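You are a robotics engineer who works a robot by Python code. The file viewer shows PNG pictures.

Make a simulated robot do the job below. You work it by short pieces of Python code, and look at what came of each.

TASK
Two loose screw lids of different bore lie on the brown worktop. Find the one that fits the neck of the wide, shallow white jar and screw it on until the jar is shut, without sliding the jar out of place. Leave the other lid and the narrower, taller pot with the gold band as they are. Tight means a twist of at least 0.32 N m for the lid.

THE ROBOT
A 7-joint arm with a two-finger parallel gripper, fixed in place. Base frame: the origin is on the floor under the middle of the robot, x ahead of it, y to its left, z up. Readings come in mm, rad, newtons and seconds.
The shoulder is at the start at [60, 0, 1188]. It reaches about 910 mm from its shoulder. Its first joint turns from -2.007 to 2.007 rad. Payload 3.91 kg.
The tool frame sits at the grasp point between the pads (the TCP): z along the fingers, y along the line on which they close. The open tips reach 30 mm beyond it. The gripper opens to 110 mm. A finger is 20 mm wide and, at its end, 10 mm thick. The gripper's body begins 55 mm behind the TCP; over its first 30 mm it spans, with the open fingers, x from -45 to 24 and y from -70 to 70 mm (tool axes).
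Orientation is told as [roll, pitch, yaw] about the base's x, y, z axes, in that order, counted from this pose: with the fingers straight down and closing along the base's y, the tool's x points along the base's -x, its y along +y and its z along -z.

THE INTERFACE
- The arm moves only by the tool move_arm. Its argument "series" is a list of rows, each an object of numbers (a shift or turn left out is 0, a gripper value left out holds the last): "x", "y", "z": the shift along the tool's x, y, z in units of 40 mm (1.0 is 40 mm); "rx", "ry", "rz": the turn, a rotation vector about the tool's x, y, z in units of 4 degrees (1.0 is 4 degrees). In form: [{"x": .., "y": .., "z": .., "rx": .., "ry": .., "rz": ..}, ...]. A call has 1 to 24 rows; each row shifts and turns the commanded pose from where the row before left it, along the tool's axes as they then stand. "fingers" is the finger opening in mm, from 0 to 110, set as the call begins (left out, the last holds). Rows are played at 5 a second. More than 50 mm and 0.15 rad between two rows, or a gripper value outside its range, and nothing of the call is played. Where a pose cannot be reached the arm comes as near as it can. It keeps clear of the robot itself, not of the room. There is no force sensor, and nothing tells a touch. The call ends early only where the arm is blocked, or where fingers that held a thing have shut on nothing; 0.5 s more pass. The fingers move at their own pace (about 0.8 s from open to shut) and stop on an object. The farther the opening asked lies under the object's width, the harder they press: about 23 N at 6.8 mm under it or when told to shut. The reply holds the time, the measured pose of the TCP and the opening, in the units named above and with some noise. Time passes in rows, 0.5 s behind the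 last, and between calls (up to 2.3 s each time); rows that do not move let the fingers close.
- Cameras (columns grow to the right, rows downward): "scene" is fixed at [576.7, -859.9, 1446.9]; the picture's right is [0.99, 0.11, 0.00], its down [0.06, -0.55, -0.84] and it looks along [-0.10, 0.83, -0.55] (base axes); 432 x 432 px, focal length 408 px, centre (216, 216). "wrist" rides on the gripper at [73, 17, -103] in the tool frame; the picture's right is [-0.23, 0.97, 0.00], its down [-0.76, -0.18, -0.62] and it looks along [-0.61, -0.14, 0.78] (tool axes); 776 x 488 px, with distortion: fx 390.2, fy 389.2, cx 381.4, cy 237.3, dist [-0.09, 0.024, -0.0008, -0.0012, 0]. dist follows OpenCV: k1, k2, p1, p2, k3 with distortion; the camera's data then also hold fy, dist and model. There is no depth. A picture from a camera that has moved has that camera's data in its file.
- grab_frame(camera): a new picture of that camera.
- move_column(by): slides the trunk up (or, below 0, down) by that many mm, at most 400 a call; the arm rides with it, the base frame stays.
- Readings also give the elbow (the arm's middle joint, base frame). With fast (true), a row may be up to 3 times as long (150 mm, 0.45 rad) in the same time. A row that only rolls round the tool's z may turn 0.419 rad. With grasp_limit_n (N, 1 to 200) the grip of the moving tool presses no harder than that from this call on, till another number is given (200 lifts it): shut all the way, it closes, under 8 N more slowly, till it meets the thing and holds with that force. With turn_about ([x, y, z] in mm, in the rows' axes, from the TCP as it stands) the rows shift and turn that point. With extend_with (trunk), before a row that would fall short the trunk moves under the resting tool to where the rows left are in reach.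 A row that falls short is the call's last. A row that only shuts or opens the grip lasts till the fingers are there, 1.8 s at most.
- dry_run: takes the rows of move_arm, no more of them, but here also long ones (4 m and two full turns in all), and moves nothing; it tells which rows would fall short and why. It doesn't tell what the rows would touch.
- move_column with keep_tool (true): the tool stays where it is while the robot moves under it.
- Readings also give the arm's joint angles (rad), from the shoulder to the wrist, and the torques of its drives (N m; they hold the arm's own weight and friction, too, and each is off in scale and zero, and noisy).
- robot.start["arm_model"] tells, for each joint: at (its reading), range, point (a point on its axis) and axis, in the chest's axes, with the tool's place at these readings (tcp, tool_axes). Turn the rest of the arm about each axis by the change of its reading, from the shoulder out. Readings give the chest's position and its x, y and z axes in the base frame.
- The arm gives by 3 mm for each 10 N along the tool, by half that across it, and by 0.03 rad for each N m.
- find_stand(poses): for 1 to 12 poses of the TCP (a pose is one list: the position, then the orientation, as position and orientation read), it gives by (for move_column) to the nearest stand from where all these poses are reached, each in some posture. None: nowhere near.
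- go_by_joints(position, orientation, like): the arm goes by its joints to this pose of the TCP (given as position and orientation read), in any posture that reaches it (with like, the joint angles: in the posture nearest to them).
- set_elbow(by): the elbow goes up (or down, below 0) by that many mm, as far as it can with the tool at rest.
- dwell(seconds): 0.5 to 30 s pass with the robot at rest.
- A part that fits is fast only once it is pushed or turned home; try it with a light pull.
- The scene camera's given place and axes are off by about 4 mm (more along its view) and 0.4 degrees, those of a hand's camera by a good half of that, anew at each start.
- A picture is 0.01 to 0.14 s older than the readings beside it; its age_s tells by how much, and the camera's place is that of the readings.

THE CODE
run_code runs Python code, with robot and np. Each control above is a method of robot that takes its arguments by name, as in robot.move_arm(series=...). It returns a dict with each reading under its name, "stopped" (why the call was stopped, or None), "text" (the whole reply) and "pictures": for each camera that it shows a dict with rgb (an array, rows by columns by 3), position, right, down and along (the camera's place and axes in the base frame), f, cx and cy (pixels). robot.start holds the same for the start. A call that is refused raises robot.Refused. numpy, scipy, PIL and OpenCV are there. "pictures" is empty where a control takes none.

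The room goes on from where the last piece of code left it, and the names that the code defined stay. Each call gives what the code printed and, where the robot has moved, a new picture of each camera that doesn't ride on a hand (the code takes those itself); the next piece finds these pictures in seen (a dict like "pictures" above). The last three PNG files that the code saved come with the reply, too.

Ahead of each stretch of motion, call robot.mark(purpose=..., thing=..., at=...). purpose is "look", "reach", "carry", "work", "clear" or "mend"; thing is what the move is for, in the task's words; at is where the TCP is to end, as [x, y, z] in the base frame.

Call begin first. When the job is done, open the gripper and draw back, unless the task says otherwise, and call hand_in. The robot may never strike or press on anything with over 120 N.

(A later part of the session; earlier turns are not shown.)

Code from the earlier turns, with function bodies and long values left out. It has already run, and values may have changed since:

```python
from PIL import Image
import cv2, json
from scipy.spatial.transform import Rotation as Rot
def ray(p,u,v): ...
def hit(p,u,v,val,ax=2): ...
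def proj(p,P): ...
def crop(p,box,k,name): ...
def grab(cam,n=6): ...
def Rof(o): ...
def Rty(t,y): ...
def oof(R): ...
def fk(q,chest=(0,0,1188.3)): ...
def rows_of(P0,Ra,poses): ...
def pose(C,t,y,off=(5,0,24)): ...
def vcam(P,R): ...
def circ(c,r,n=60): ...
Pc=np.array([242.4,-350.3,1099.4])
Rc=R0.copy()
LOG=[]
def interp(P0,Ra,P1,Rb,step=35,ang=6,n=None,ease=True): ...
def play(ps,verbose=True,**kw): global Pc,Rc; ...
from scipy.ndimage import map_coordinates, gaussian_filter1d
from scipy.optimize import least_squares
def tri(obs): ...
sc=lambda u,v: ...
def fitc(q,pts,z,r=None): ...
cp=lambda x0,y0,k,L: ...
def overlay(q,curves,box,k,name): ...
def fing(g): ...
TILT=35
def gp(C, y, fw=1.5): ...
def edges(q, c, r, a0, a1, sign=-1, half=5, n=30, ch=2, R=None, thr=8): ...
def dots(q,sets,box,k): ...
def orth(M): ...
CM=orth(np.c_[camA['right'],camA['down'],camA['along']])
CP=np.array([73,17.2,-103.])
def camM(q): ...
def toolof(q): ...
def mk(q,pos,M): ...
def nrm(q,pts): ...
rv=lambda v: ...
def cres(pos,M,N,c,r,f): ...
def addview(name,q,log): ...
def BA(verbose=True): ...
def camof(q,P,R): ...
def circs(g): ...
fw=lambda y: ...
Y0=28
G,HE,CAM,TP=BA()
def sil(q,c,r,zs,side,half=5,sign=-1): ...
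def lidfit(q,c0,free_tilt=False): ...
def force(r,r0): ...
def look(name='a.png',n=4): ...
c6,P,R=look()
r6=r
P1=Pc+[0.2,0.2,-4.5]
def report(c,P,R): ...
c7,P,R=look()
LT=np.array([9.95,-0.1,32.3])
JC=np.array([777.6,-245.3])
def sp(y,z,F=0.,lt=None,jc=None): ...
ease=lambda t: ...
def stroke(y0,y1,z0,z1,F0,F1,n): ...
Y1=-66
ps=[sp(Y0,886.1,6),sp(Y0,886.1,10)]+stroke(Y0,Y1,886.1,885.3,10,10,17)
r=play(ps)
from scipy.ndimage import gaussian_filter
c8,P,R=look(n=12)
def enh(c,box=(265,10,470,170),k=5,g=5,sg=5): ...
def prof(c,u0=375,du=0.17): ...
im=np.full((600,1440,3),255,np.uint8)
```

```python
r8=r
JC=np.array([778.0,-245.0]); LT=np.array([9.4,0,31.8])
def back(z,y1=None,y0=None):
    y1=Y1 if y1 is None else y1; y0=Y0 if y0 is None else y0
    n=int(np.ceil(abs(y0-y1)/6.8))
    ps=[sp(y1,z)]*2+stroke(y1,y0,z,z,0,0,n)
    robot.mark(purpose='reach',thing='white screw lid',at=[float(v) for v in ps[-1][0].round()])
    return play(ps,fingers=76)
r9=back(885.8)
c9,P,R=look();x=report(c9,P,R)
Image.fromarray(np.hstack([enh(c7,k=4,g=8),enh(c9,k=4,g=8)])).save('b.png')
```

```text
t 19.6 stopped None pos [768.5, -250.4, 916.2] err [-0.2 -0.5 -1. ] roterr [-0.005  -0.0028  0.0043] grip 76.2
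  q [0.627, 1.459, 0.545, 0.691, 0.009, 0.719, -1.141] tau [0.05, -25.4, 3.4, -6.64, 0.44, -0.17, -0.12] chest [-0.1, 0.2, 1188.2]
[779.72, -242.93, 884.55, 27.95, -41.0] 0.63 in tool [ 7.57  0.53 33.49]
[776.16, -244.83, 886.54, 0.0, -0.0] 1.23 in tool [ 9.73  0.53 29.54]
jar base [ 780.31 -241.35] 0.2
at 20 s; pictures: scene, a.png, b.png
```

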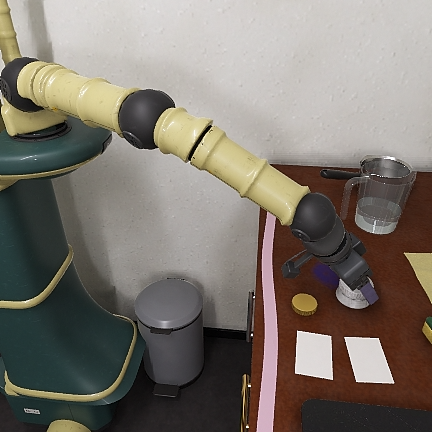

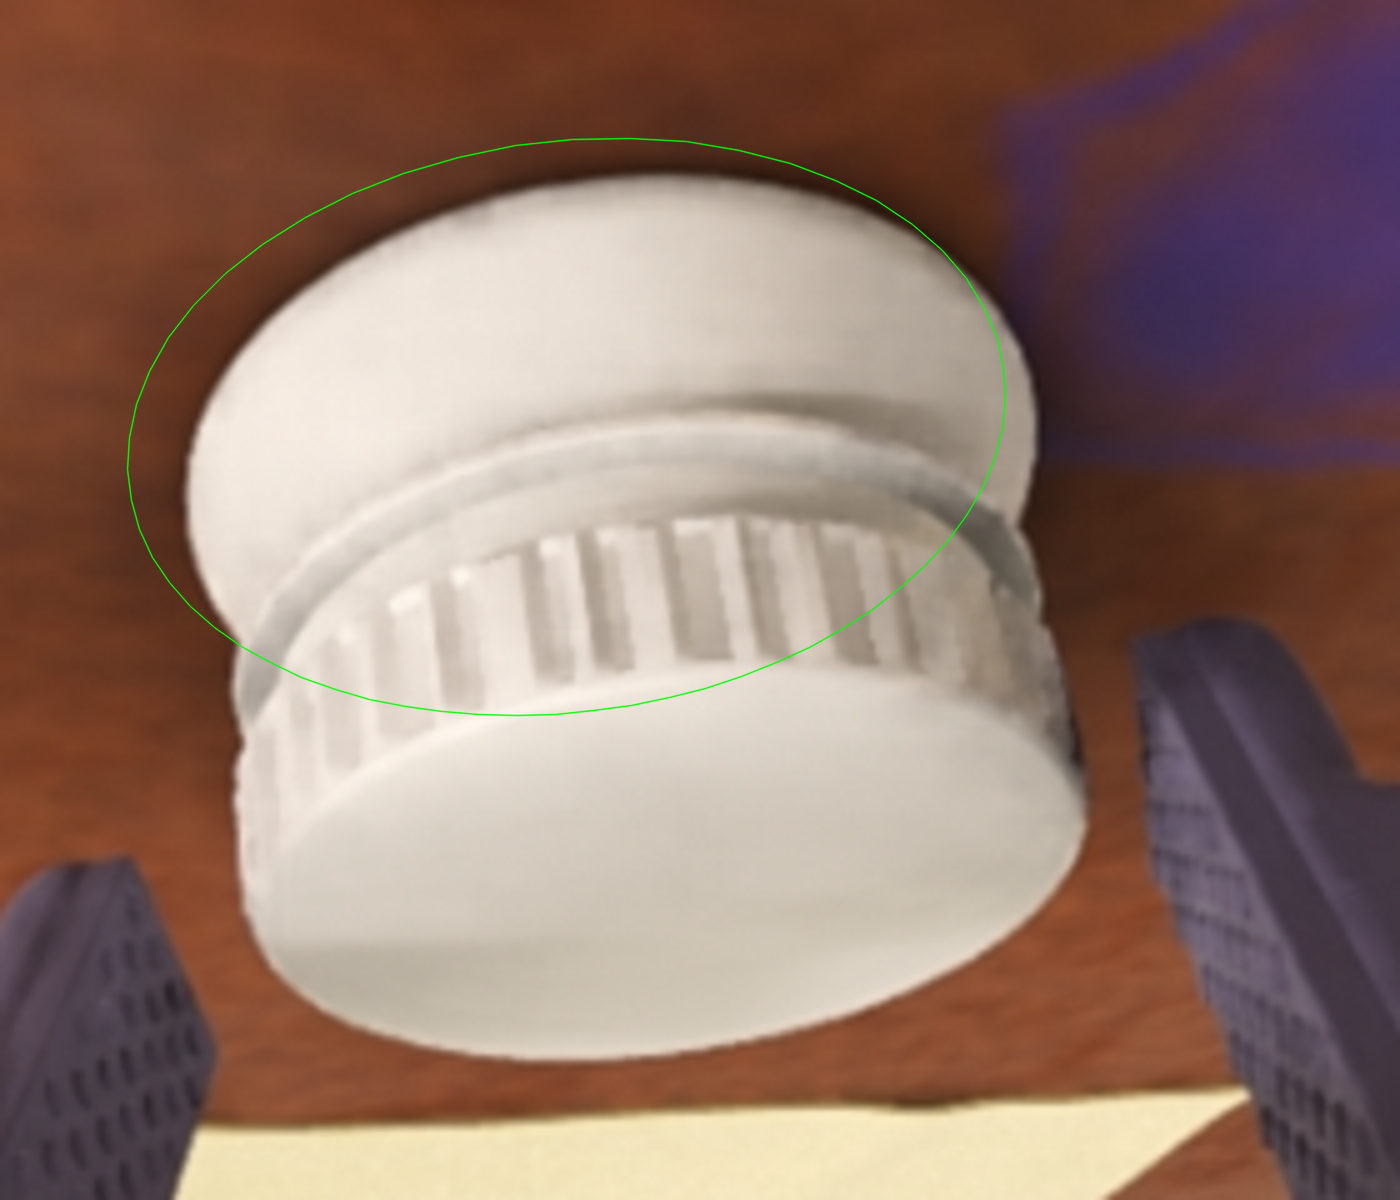

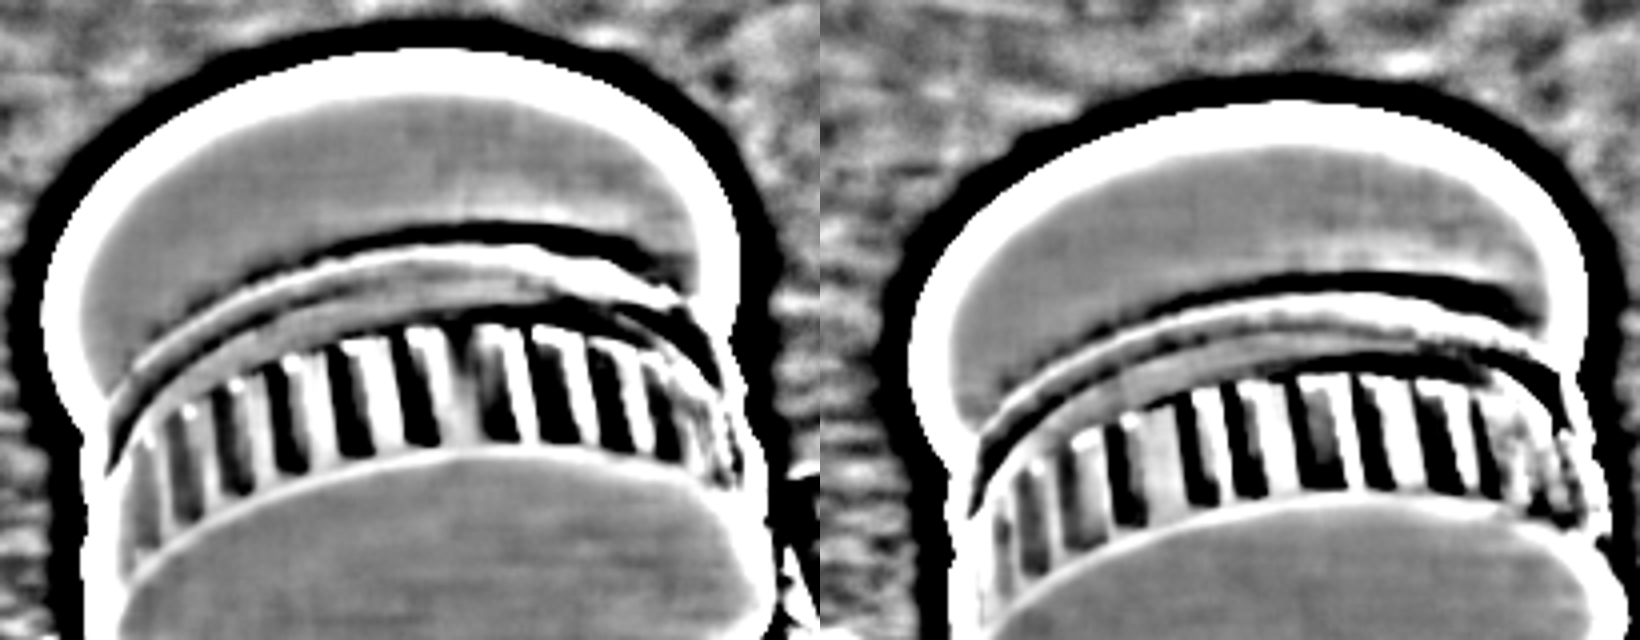

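```python
c9,P9,R9=look(n=16)
print(np.abs(grab('wrist',1)['f32']-grab('wrist',1)['f32']).mean())
def jarfit(c,j0):
    cj,rj=circs(G)['jb']; a=np.array(j0,float)
    for h in(9,4):
        eb=edges(c,np.r_[a,cj[2]],rj,100,260,half=h);N=nrm(c,eb)
        f=least_squares(lambda a:cres(c['position'],camM(c),N,np.r_[a,cj[2]],rj,390),a,loss='soft_l1',f_scale=.3);a=f.x
    return a,np.median(abs(f.fun))
def unwrap(c,j,r=33.5,zs=np.arange(876,861,-.2),an=np.arange(60,290,.4)):
    A,Z=np.meshgrid(np.radians(an),zs); rr=34.5-np.clip(Z-865,0,99)*0.35
    pp=proj(c,np.c_[(j[0]+rr*np.cos(A)).ravel(),(j[1]+rr*np.sin(A)).ravel(),Z.ravel()])
    u=map_coordinates(np.log(c['f32'].mean(2)+5),[pp[:,1]-.5,pp[:,0]-.5],order=1).reshape(A.shape)
    d=c['position'][:2]-j; m=np.cos(A-np.arctan2(d[1],d[0]))>0.42
    h=gaussian_filter(u,2)-gaussian_filter(u,(2,18));return h*m
Us=[]
for c in(CAM['W2'],CAM['W3'],CAM['W4'],c6,c7,c8,c9):
    j,e=jarfit(c,[779,-243]);print(j.round(2),e.round(2));Us.append(unwrap(c,j))
im=np.vstack([np.vstack([np.clip(128+u*255*20,0,255),np.zeros((3,u.shape[1]))]) for u in Us]).astype(np.uint8)
Image.fromarray(im).resize((im.shape[1]*2,im.shape[0]*2)).save('a.png')
x=np.r_[j,886]
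for _ in range(2): x,e=lidfit(c9,x[:3],False)
print(x,e,lidfit(c9,x[:3],True))
```

```text
0.99493074
[ 777.97 -245.15] 0.26
[ 778.54 -245.66] 0.47
[ 777.47 -244.98] 0.48
[ 777.82 -245.06] 0.34
[ 777.84 -245.48] 0.35
[ 778.7  -244.43] 0.64
[ 780.52 -240.68] 0.34
[ 7.81346730e+02 -2.40325810e+02  8.85331397e+02 -7.80448731e-04
  3.58889001e-05] 0.1764496789823252 (array([ 7.81220157e+02, -2.40377898e+02,  8.85406509e+02, -2.62256238e+00,
        5.21789740e-01]), np.float64(0.17626667981473143))
at 20 s; pictures: a.png
```

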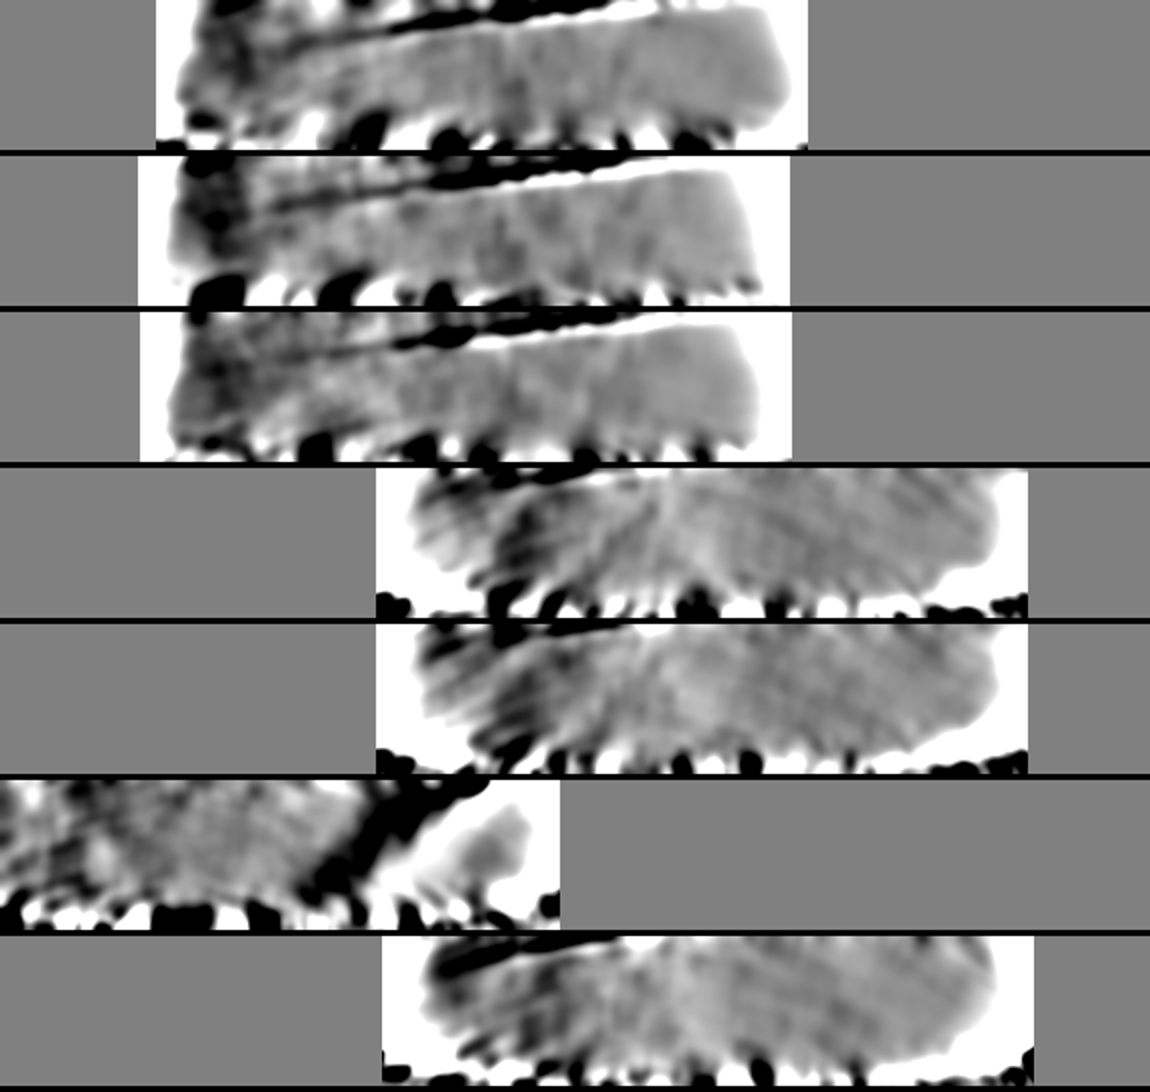

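```python
def jac(q):
    P,R,pts,axs=fk(q);return P,R,np.vstack([np.array([np.cross(a,(P-c)/1e3) for a,c in zip(axs,pts)]).T,axs.T])
def ik(q,P,R):
    q=np.array(q,float)
    for _ in range(12):
        Pq,Rq,Jm=jac(q);e=np.r_[(P-Pq)/1e3,Rot.from_matrix(R@orth(Rq).T).as_rotvec()];q+=np.linalg.pinv(Jm)@e
    return q
np.set_printoptions(suppress=True,linewidth=160)
for l in LOG[-4:]: print((fk(l[2]['joint angles'])[0]-l[2]['position']).round(1))
def sim(q0,ys,tau):
    ys2=np.interp(np.arange(0,len(ys)-.9,.5),np.arange(len(ys)),ys); qs=[ik(q0,*sp(ys[0],886))]
    for y in ys2[1:]:qs.append(ik(qs[-1],*sp(y,886)))
    q=qs[0].copy();out=[]
    for qt in qs+[qs[-1]]*3:
        for _ in range(10):q+=(qt-q)*0.01/np.array(tau)
        P,R,_,_=fk(q);out.append(P+R@LT-np.r_[JC,886])
    return np.array(qs),np.array(out)
ys=[Y1+(Y0-Y1)*ease(i/14) for i in range(15)]
qs,o=sim(r8['joint angles'],ys,[0.2]*7)
print(np.c_[qs,o[:len(qs)]][::2].round(2))
```

```text
[-0.2 -0.8 -0. ]
[-0.8  0.3  1.7]
[ 0.1 -0.   1.2]
[-0.4  0.6  1.5]
[[-0.04  1.53 -0.88  0.67  0.44  0.76  0.96  0.   -0.   -0.  ]
 [-0.05  1.5  -0.84  0.76  0.45  0.67  0.86  0.13 -0.16  0.06]
 [-0.05  1.46 -0.77  0.84  0.45  0.57  0.72  0.3  -0.56  0.13]
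 [-0.03  1.41 -0.68  0.92  0.45  0.47  0.56  0.27 -1.12  0.02]
 [ 0.01  1.36 -0.57  0.99  0.43  0.37  0.38 -0.14 -1.75 -0.5 ]
 [ 0.09  1.31 -0.42  1.04  0.39  0.28  0.18 -0.92 -2.24 -1.62]
 [ 0.18  1.27 -0.25  1.08  0.34  0.22 -0.02 -1.84 -2.22 -3.17]
 [ 0.29  1.25 -0.08  1.09  0.26  0.2  -0.2  -2.45 -1.46 -4.59]
 [ 0.4   1.26  0.09  1.08  0.19  0.21 -0.38 -2.43 -0.15 -5.24]
 [ 0.49  1.28  0.23  1.05  0.12  0.26 -0.54 -1.83  1.18 -4.94]
 [ 0.56  1.31  0.34  0.99  0.06  0.34 -0.7  -0.96  2.08 -3.94]
 [ 0.6   1.35  0.43  0.93  0.02  0.44 -0.83 -0.11  2.37 -2.67]
 [ 0.63  1.39  0.5   0.85 -0.    0.54 -0.95  0.52  2.16 -1.54]
 [ 0.63  1.43  0.54  0.76 -0.02  0.64 -1.05  0.87  1.68 -0.72]
 [ 0.63  1.47  0.57  0.68 -0.03  0.73 -1.12  0.95  1.14 -0.26]]
at 20 s; pictures: none, as the robot has not moved
```

```python
JC=np.array([780.9,-240.5])
r=play([sp(Y0,886.0)]); r10=r
r=play([sp(Y0,886.0)],fingers=0); r11=r
def report(c,P,R,name='a.png'):
    j,e=jarfit(c,JC); x=np.r_[j,(P+R@LT)[2]]
    for _ in range(2): x,e2=lidfit(c,x[:3],False)
    xt,_=lidfit(c,x[:3],True)
    # lid height over the jar's base, with both on one axis
    cj,rj=circs(G)['jb'];eb=edges(c,np.r_[j,cj[2]],rj,140,220,half=4);N=nrm(c,eb)
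    f=least_squares(lambda a:cres(c['position'],camM(c),N,np.r_[x[:2],a[0]],rj,390),[cj[2]])
    print('jar',j.round(2),'lid',x[:3].round(2),e2.round(2),'tilt',xt[3:].round(1),'in tool',(R.T@(x[:3]-P)).round(2),'lid over base',(x[2]-f.x[0]).round(2))
    overlay(c,[circ(np.r_[j,cj[2]],rj)],(250,0,530,240),4,name); return x
for c in(c6,c7,c8,c9):
    R=camM(c)@CM.T@rv(HE[3:]/1e3).T;report(c,c['position']-R@(CP+HE[:3]),R)
c11,P,R=look();report(c11,P,R,'b.png')
def lin(y0,y1,z0,z1,F0,F1,n): return [sp(y0+(y1-y0)*i/n,z0+(z1-z0)*i/n,F0+(F1-F0)*i/n) for i in range(1,n+1)]
ps=[sp(Y0,886,8),sp(Y0,886,15)]+lin(Y0,-19,886,885.6,15,15,22)
robot.mark(purpose='work',thing='white screw lid',at=[float(v) for v in sp(Y1,885)[0].round()])
r=play(ps);r12=r
c12,P,R=look();x=report(c12,P,R)
```

```text
t 20.2 stopped None pos [771.4, -245.8, 916.3] err [-0.2 -0.4 -1.1] roterr [-0.0028 -0.0017  0.005 ] grip 76.2
  q [0.614, 1.463, 0.541, 0.677, 0.009, 0.723, -1.131] tau [0.5, -26.22, 2.97, -6.07, 0.54, -0.33, -0.14] chest [0.0, 0.0, 1188.2]
t 21.3 stopped None pos [771.3, -245.9, 916.1] err [-0.3 -0.5 -1.3] roterr [-0.0028 -0.0017  0.005 ] grip 61.0
  q [0.614, 1.463, 0.541, 0.675, 0.009, 0.724, -1.131] tau [0.13, -25.0, 2.79, -5.85, 0.46, -0.19, -0.1] chest [-0.1, 0.2, 1188.2]
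jar [ 777.82 -245.06] lid [ 777.32 -245.58  889.88] 0.2 tilt [-1.1 -4.5] in tool [10.01 -0.06 32.11] lid over base 27.94
jar [ 777.83 -245.47] lid [ 777.81 -245.41  886.09] 0.2 tilt [-1.4 -3.7] in tool [ 9.97 -0.09 32.26] lid over base 24.88
jar [ 778.67 -244.46] lid [ 778.37 -244.88  885.3 ] 0.2 tilt [-2.7  0.6] in tool [10.56 -0.34 31.62] lid over base 24.52
jar [ 780.51 -240.67] lid [ 781.35 -240.33  885.33] 0.17 tilt [-1.9  0.5] in tool [ 4.93  2.05 34.38] lid over base 25.07
jar [ 779.96 -241.25] lid [ 780.84 -240.88  885.1 ] 0.21 tilt [-4.7 -0.4] in tool [ 9.91 -0.21 31.03] lid over base 24.94
t 26.5 stopped None pos [771.9, -237.7, 917.2] err [-0.  -0.3  3.9] roterr [-0.0053 -0.0078  0.0009] grip 61.0
  q [0.278, 1.258, -0.091, 1.079, 0.279, 0.194, -0.206] tau [-0.47, -20.76, -0.65, -4.16, 0.22, 0.44, -0.16] chest [-0.4, 0.3, 1188.2]
jar [ 779.86 -239.95] lid [ 780.53 -240.38  885.04] 0.3 tilt [-8.3 -3.3] in tool [10.16 -0.14 30.56] lid over base 24.74
at 27 s; pictures: scene, b.png, a.png
```

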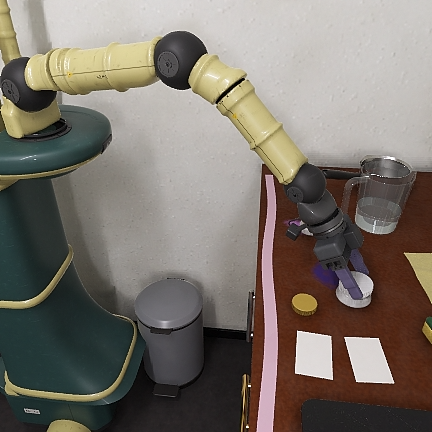

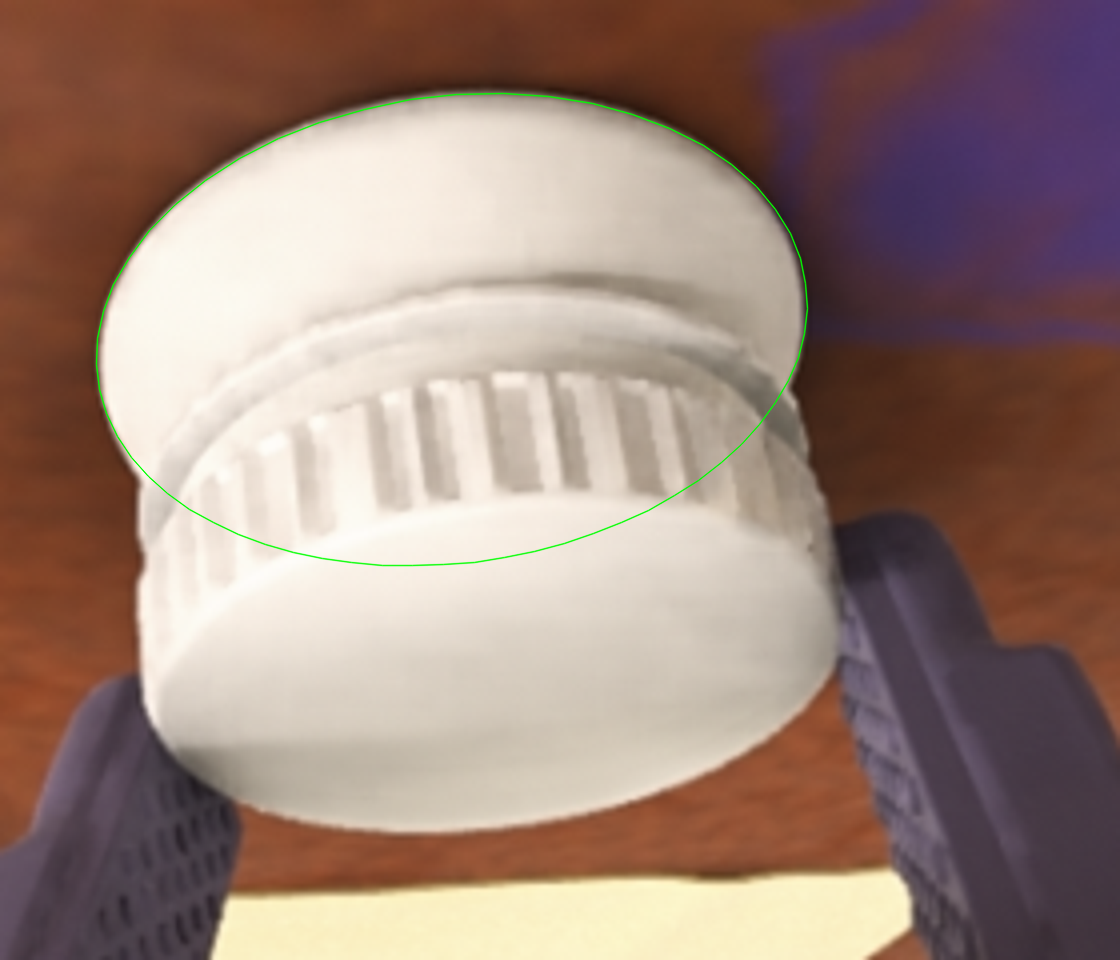

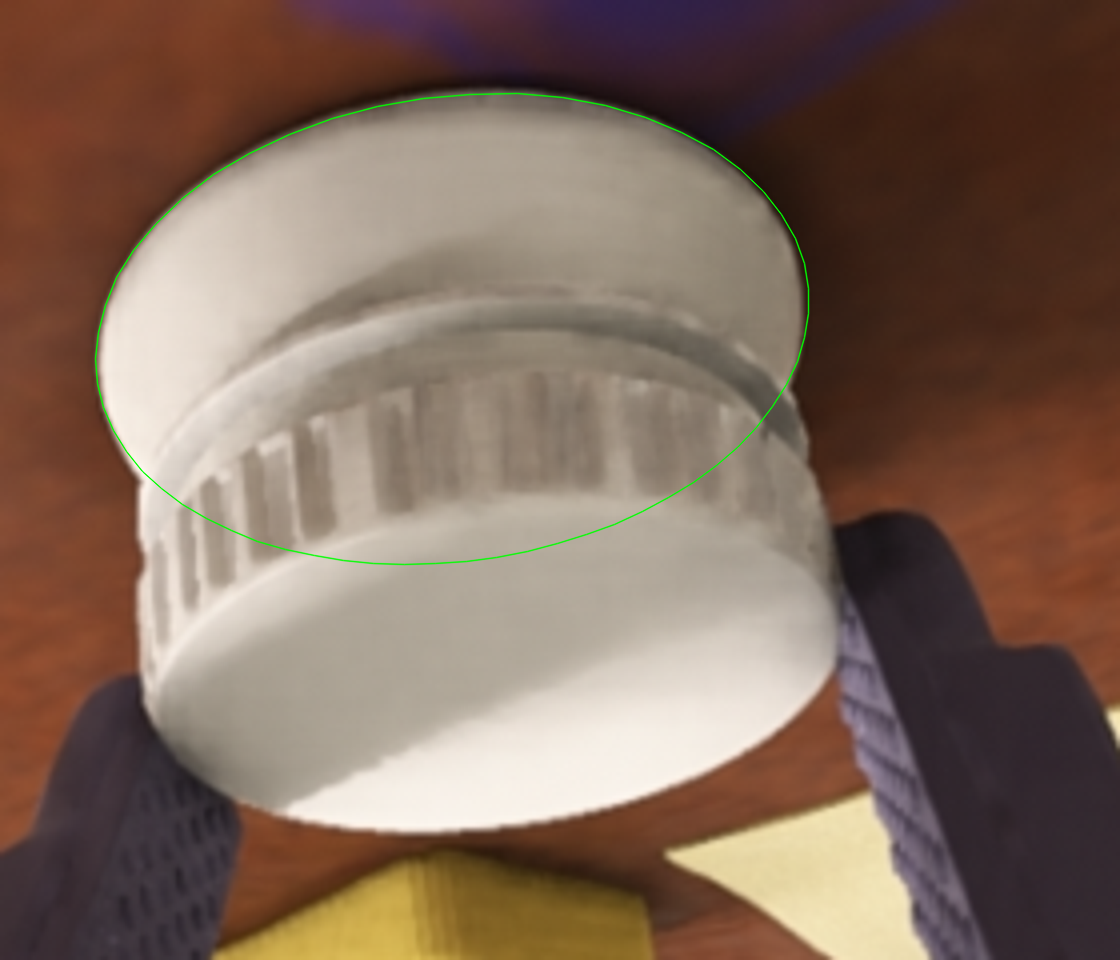

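```python
r=play(lin(-19,Y1,885.6,885.0,15,18,22));r13=r
c13,P,R=look();x=report(c13,P,R)
def greg(r):
    P,R,pts,axs=fk(r['joint angles']);cols=[]
    def col(X,k):return [(-np.cross(axs[i],(X-pts[i])/1e3)@[0,0,-9.81]) if i<=k else 0 for i in range(7)]
    cols=[col(pts[1]+axs[2]*250,2),col(pts[3],2),col(pts[5]-axs[4]*150,4),col(pts[5],4),col(P-R[:,2]*100,6),np.subtract(col(P+R[:,0]*100,6),col(P,6)),np.subtract(col(P+R[:,1]*100,6),col(P,6))]
    return np.c_[np.array(cols).T,np.eye(7)]
FREE=[robot.start]+[LOG[i][2] for i in(0,1,2,4,5)]+[r9,r10]
SG=np.array([.35,.45,.3,.25,.06,.07,.04])
def gfit():
    A=np.vstack([greg(r)/SG[:,None] for r in FREE]);b=np.concatenate([np.array(r['joint torques'])/SG for r in FREE])
    pr=np.r_[1,1,1,.5,1,0,0,np.zeros(7)];ps_=np.r_[1,1,1,1,1,.2,.2,.5,.5,.5,.5,.2,.2,.2]
    th=np.linalg.lstsq(np.vstack([A,np.diag(1/ps_)]),np.r_[b,pr/ps_],rcond=None)[0];return th
TH=gfit();print(TH.round(2))
def wrench(r):
    d=np.array(r['joint torques'])-greg(r)@TH
    P,R,pts,axs=fk(r['joint angles']);X=P+R@LT
    A=np.c_[np.array([np.cross(a,(X-c)/1e3) for a,c in zip(axs,pts)]),axs]
    M=np.vstack([A/SG[:,None],np.diag([0,0,0,1/.15,1/.15,0])]);w_=np.linalg.lstsq(M,np.r_[d/SG,np.zeros(6)],rcond=None)[0]
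    return 'dtau %s  F on lid %s  M %s'%(d.round(2),w_[:3].round(1),w_[3:].round(2))
for r_ in FREE+[LOG[6][2],r8,r11,r12,r13]:print(wrench(r_))
```

```text
t 31.3 stopped None pos [778.3, -231.7, 917.5] err [1.2 0.3 5.6] roterr [-0.0074 -0.0033  0.0049] grip 61.0
  q [-0.04, 1.55, -0.901, 0.632, 0.454, 0.782, 0.972] tau [-1.07, -20.55, -2.71, -3.01, 0.58, -0.02, -0.08] chest [-0.7, -1.3, 1188.1]
jar [ 781.67 -239.23] lid [ 781.75 -239.89  885.04] 0.21 tilt [-4.1 -3.5] in tool [10.2  -0.2  30.68] lid over base 24.63
[ 1.28  1.23  1.23  0.51  1.25  0.03 -0.02  0.37  0.06 -0.46 -0.04  0.09  0.05 -0.12]
dtau [-0.11  0.34 -0.07 -0.37  0.01  0.05 -0.  ]  F on lid [ 0.2 -0.3  0.3]  M [ 0.09  0.04 -0.  ]
dtau [ 0.32 -0.3   0.07  0.31 -0.02  0.05  0.03]  F on lid [-1.3  0.1  1. ]  M [-0.01 -0.05 -0.02]
dtau [ 0.45 -0.63  0.28  0.18  0.   -0.02  0.03]  F on lid [-1.3 -0.   1.7]  M [-0.02 -0.07 -0.05]
dtau [-0.1  -0.17 -0.25  0.19  0.01 -0.06 -0.05]  F on lid [-0.2 -0.  -0.1]  M [-0.07 -0.05 -0.02]
dtau [-0.05  0.03 -0.59  0.05  0.05 -0.02  0.03]  F on lid [ 0.  -0.1 -0.3]  M [ 0.03 -0.02 -0.03]
dtau [-0.11  0.04 -0.18 -0.03 -0.02 -0.02 -0.03]  F on lid [ 0.2 -0.1 -0.2]  M [-0.    0.01  0.04]
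dtau [-0.32  0.76  0.47 -0.48 -0.06  0.09  0.01]  F on lid [ 0.4  0.1 -0.1]  M [0.   0.1  0.04]
dtau [ 0.13 -0.02  0.1   0.14  0.04 -0.06 -0.01]  F on lid [ 0.2 -0.  -0.2]  M [ 0.03 -0.05  0.01]
dtau [-0.78  1.22 -0.06 -0.23 -0.01  0.18  0.02]  F on lid [ 0.4  0.4 -0.8]  M [0.02 0.1  0.03]
dtau [-0.85  4.35  2.01  0.44  0.59  0.48  0.07]  F on lid [ 0.5  1.4 -5.8]  M [-0.05  0.07 -0.12]
dtau [-0.24  1.21 -0.07  0.36 -0.04  0.08  0.03]  F on lid [ 0.3  0.3 -1.5]  M [ 0.02  0.01 -0.02]
dtau [-0.84  4.66  0.51  2.61  0.12  1.1  -0.03]  F on lid [-1.2  1.4 -5.4]  M [ 0.08 -0.01  0.06]
dtau [-1.44  5.45  2.33  1.33  0.93  0.32  0.05]  F on lid [ 1.2  1.2 -8.4]  M [ 0.01 -0.05 -0.01]
at 31 s; pictures: scene, a.png
```

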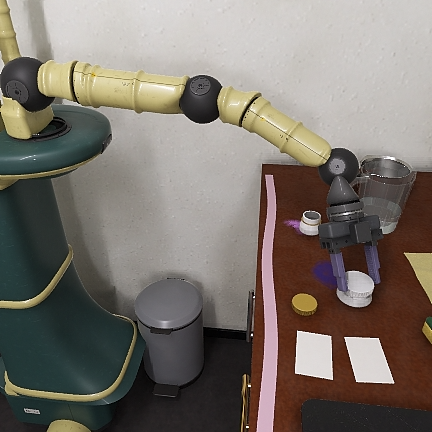

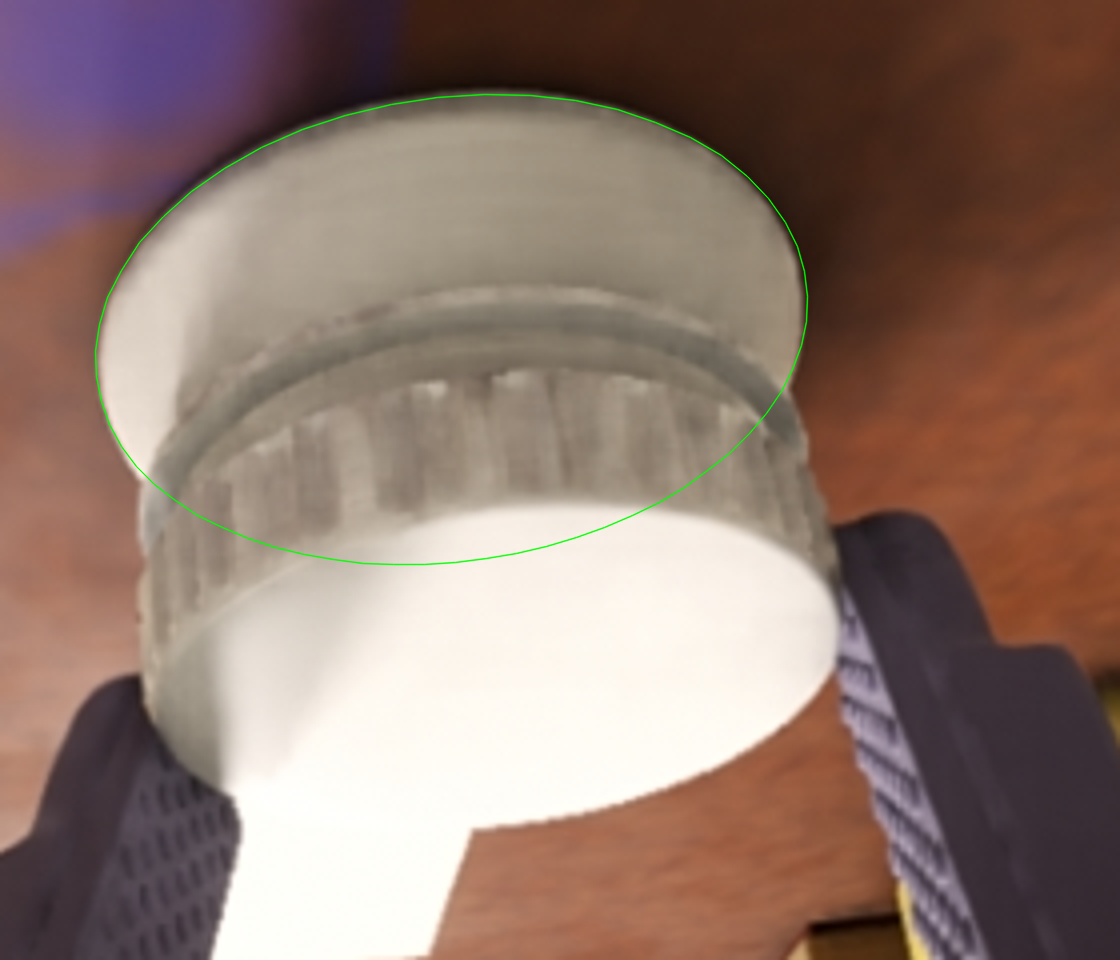

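```python
c13,P,R=look(n=16)
def zoom(c,box,k,norm=True):
    a=c['f32'][box[1]:box[3],box[0]:box[2]]
    if norm: lo,hi=np.percentile(a.mean(2),[8,99.7]);a=(a-lo)/(hi-lo)*255
    return np.array(Image.fromarray(np.clip(a,0,255).astype(np.uint8)).resize((a.shape[1]*k,a.shape[0]*k),Image.BICUBIC))
Image.fromarray(np.vstack([zoom(c,(305,60,440,100),9) for c in(c7,c11,c12,c13)])).save('a.png')
im=np.full((1200,1440,3),255,np.uint8)
for i,c in enumerate((c6,c7,c8,c9,c11,c12,c13)):
    j,e=jarfit(c,[779.5,-242]);cj,rj=circs(G)['jb'];C=np.r_[j,cj[2]]
    eb=edges(c,C,rj,95,265,half=4,n=340);N=nrm(c,eb);rs=cres(c['position'],camM(c),N,C,rj,390)
    X=np.array([hit(c,u,v,C[2]) for u,v in eb]);an=np.degrees(np.arctan2(X[:,1]-j[1],X[:,0]-j[0]))%360
    rs=rs-np.polyval(np.polyfit(an-an.mean(),rs,8),an-an.mean())
    am={n:np.mean(rs*np.exp(-1j*n*np.radians(an)))*2 for n in range(10,66,2)}
    print(i,[(n,round(abs(v),3),round((-np.degrees(np.angle(v))/n)%(360/n),1)) for n,v in sorted(am.items(),key=lambda t:-abs(t[1]))[:4]])
    cv2.polylines(im,[np.c_[(an-an[0])*8,100+i*160-rs*120].astype(np.int32)],False,(0,0,0),1,cv2.LINE_AA)
Image.fromarray(im).save('b.png')
Image.fromarray(np.vstack([np.hstack([zoom(c,b,8,False) for c in(c7,c8,c11,c12,c13)]) for b in((272,100,308,160),(430,75,466,135))])).save('c.png')
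```

```text
0 [(56, np.float64(0.047), np.float64(0.5)), (34, np.float64(0.038), np.float64(4.7)), (18, np.float64(0.036), np.float64(7.6)), (48, np.float64(0.029), np.float64(1.1))]
1 [(56, np.float64(0.035), np.float64(0.7)), (58, np.float64(0.032), np.float64(1.2)), (20, np.float64(0.031), np.float64(4.1)), (62, np.float64(0.026), np.float64(0.9))]
2 [(14, np.float64(0.049), np.float64(9.4)), (22, np.float64(0.046), np.float64(4.8)), (36, np.float64(0.036), np.float64(5.6)), (58, np.float64(0.035), np.float64(2.4))]
3 [(56, np.float64(0.035), np.float64(5.1)), (54, np.float64(0.034), np.float64(0.7)), (16, np.float64(0.033), np.float64(13.3)), (18, np.float64(0.033), np.float64(10.2))]
4 [(18, np.float64(0.035), np.float64(18.9)), (58, np.float64(0.028), np.float64(5.0)), (22, np.float64(0.027), np.float64(0.4)), (20, np.float64(0.026), np.float64(2.7))]
5 [(58, np.float64(0.047), np.float64(2.2)), (10, np.float64(0.043), np.float64(9.9)), (22, np.float64(0.04), np.float64(3.5)), (42, np.float64(0.033), np.float64(1.7))]
6 [(10, np.float64(0.044), np.float64(25.8)), (14, np.float64(0.044), np.float64(15.2)), (28, np.float64(0.042), np.float64(10.6)), (16, np.float64(0.038), np.float64(6.9))]
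at 31 s; pictures: a.png, b.png, c.png
```

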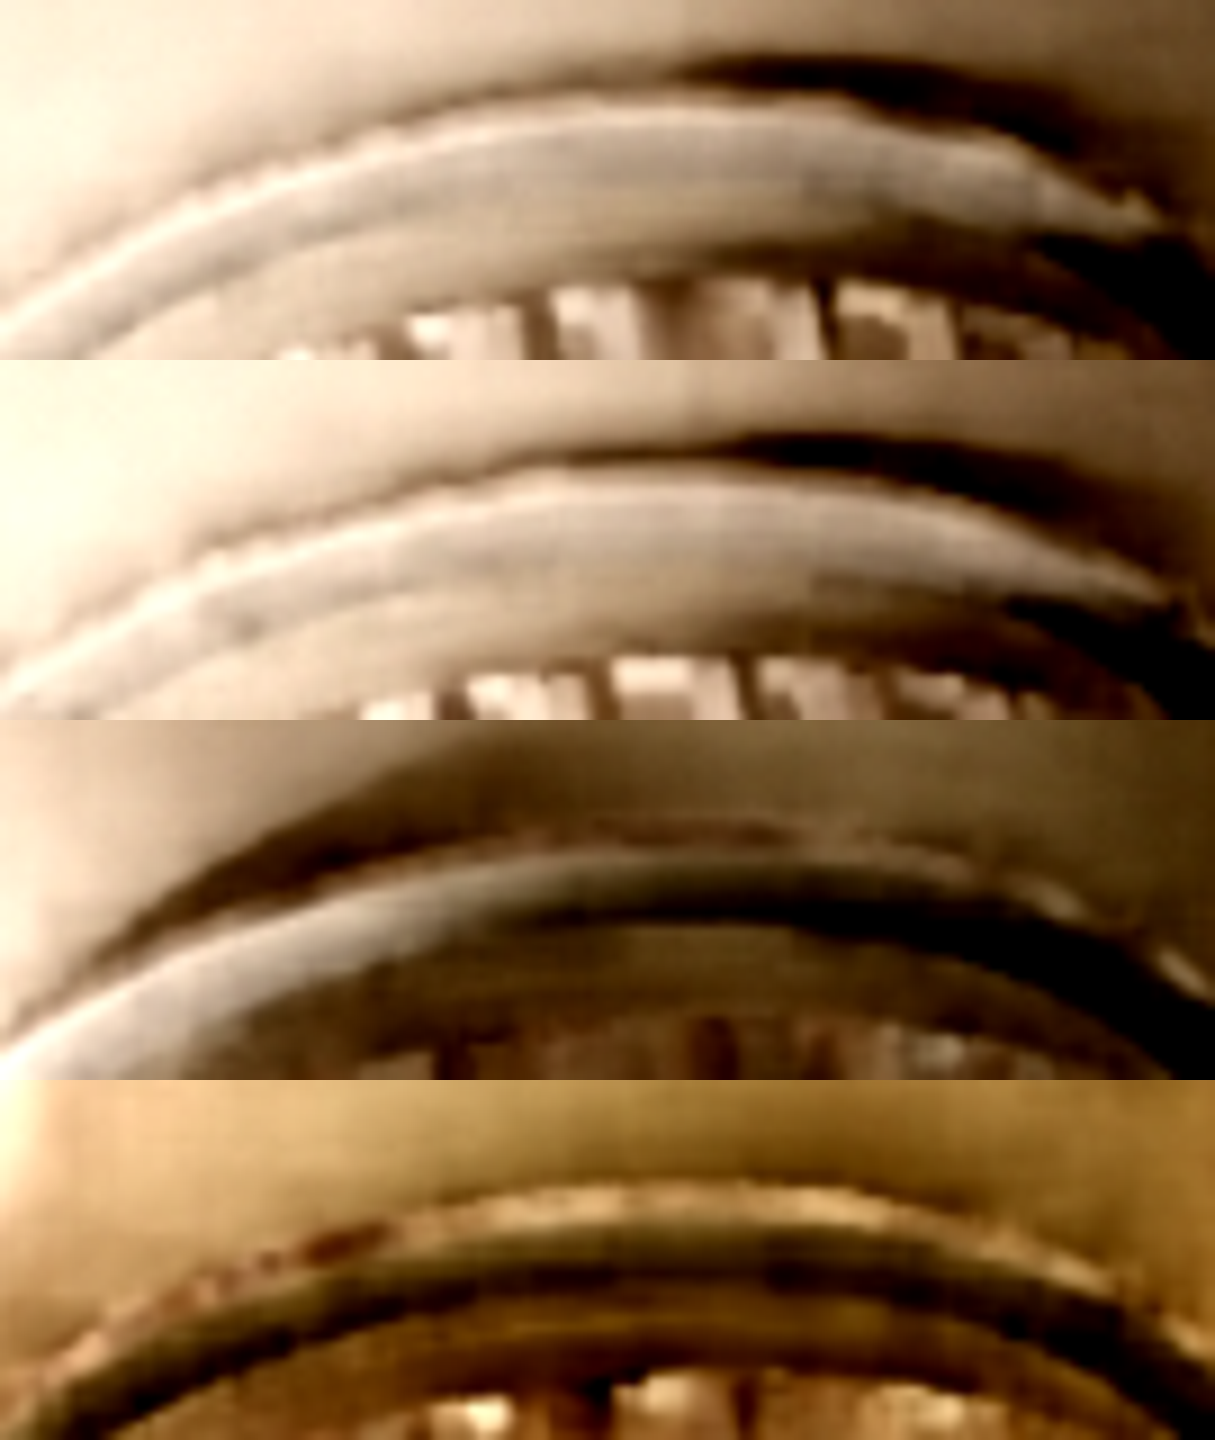

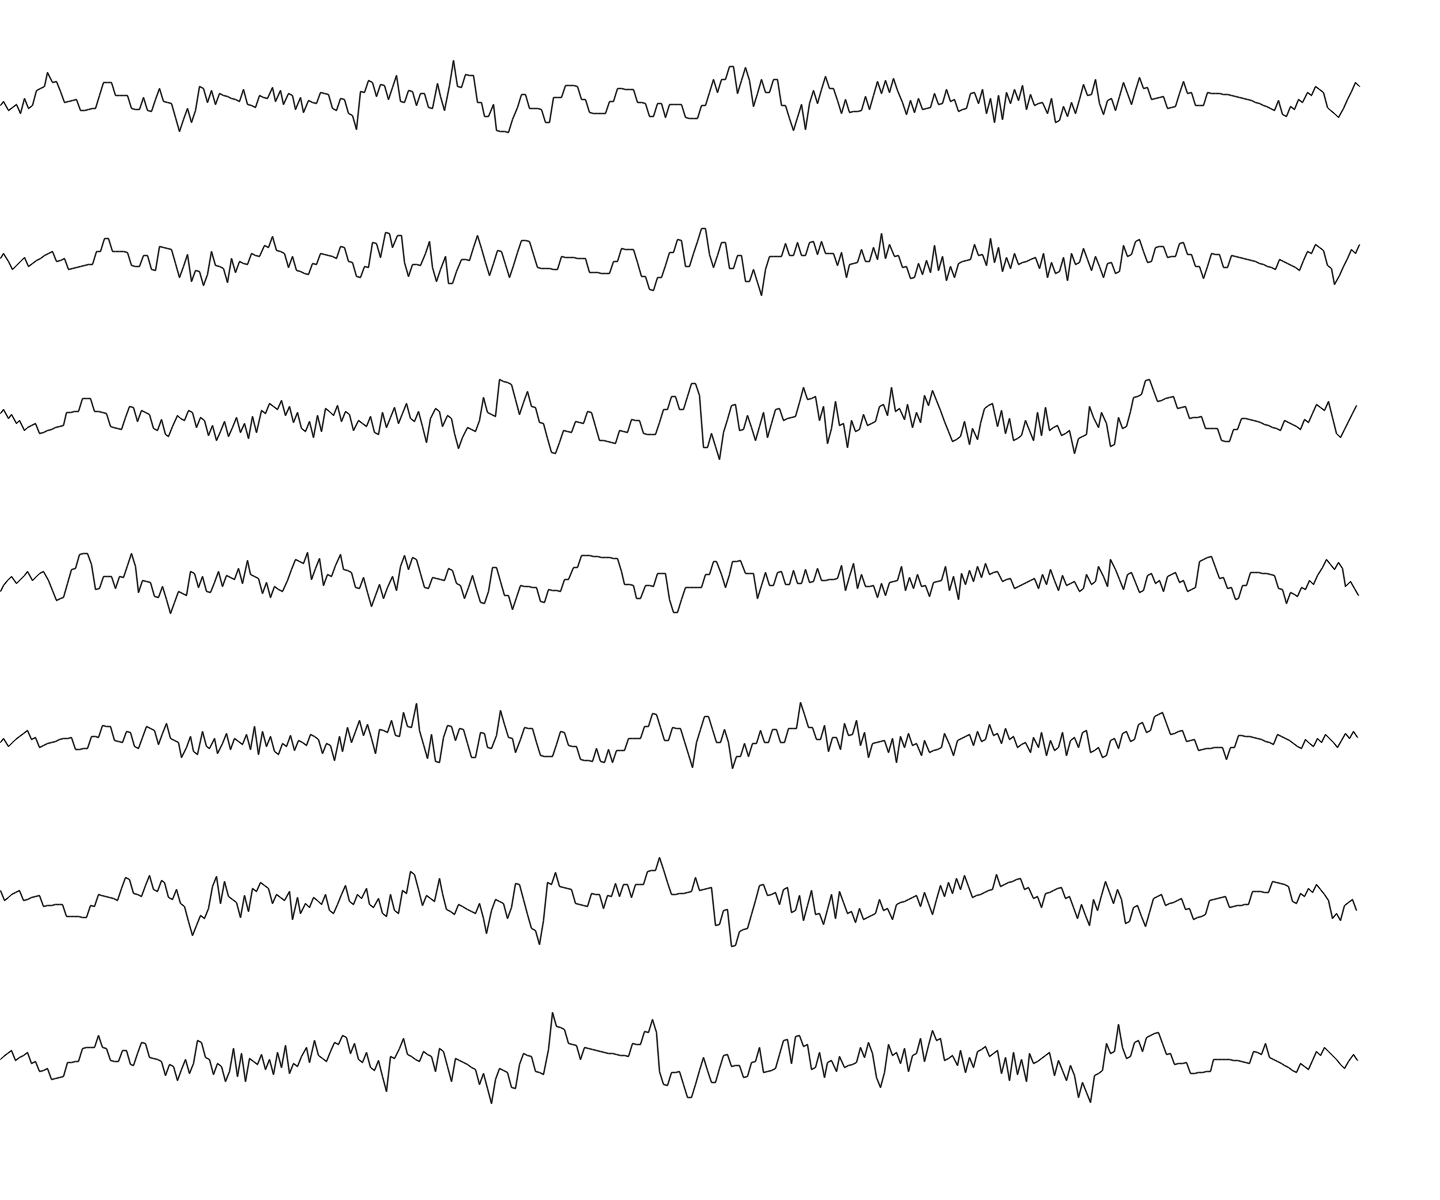

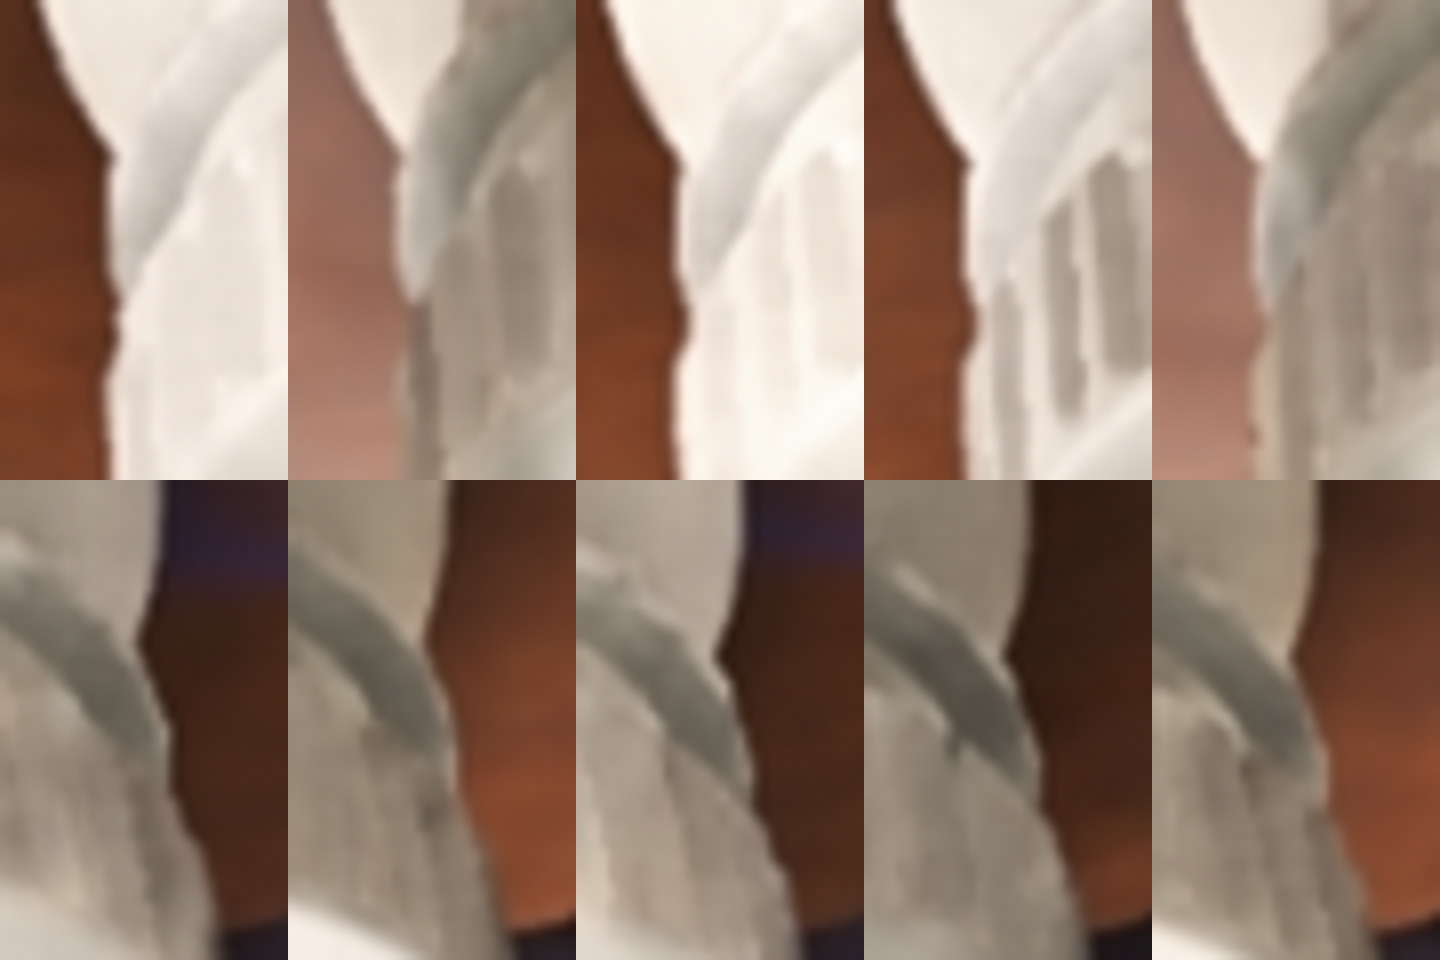

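```python
robot.mark(purpose='work',thing='white screw lid',at=[float(v) for v in sp(Y1,889)[0].round()])
r=play([sp(Y1,884),sp(Y1,887),sp(Y1,889)]);r14=r;print(wrench(r))
c14,P,R=look();x=report(c14,P,R)
```

```text
t 32.2 stopped None pos [777.4, -230.3, 919.3] err [ 0.8  0.6 -1.1] roterr [ 0.0002 -0.0008  0.0035] grip 61.0
  q [-0.049, 1.532, -0.892, 0.661, 0.457, 0.773, 0.962] tau [0.65, -26.19, -4.62, -4.32, -0.31, -0.34, -0.15] chest [0.3, 0.3, 1186.0]
dtau [ 0.28 -0.25  0.53  0.08  0.03  0.01 -0.02]  F on lid [-0.1 -0.1 -0.1]  M [ 0.07 -0.01  0.05]
jar [ 781.42 -240.75] lid [ 780.78 -238.82  888.62] 0.15 tilt [ 1.6 -0.4] in tool [ 9.87 -0.24 31.29] lid over base 25.06
at 32 s; pictures: scene, a.png
```

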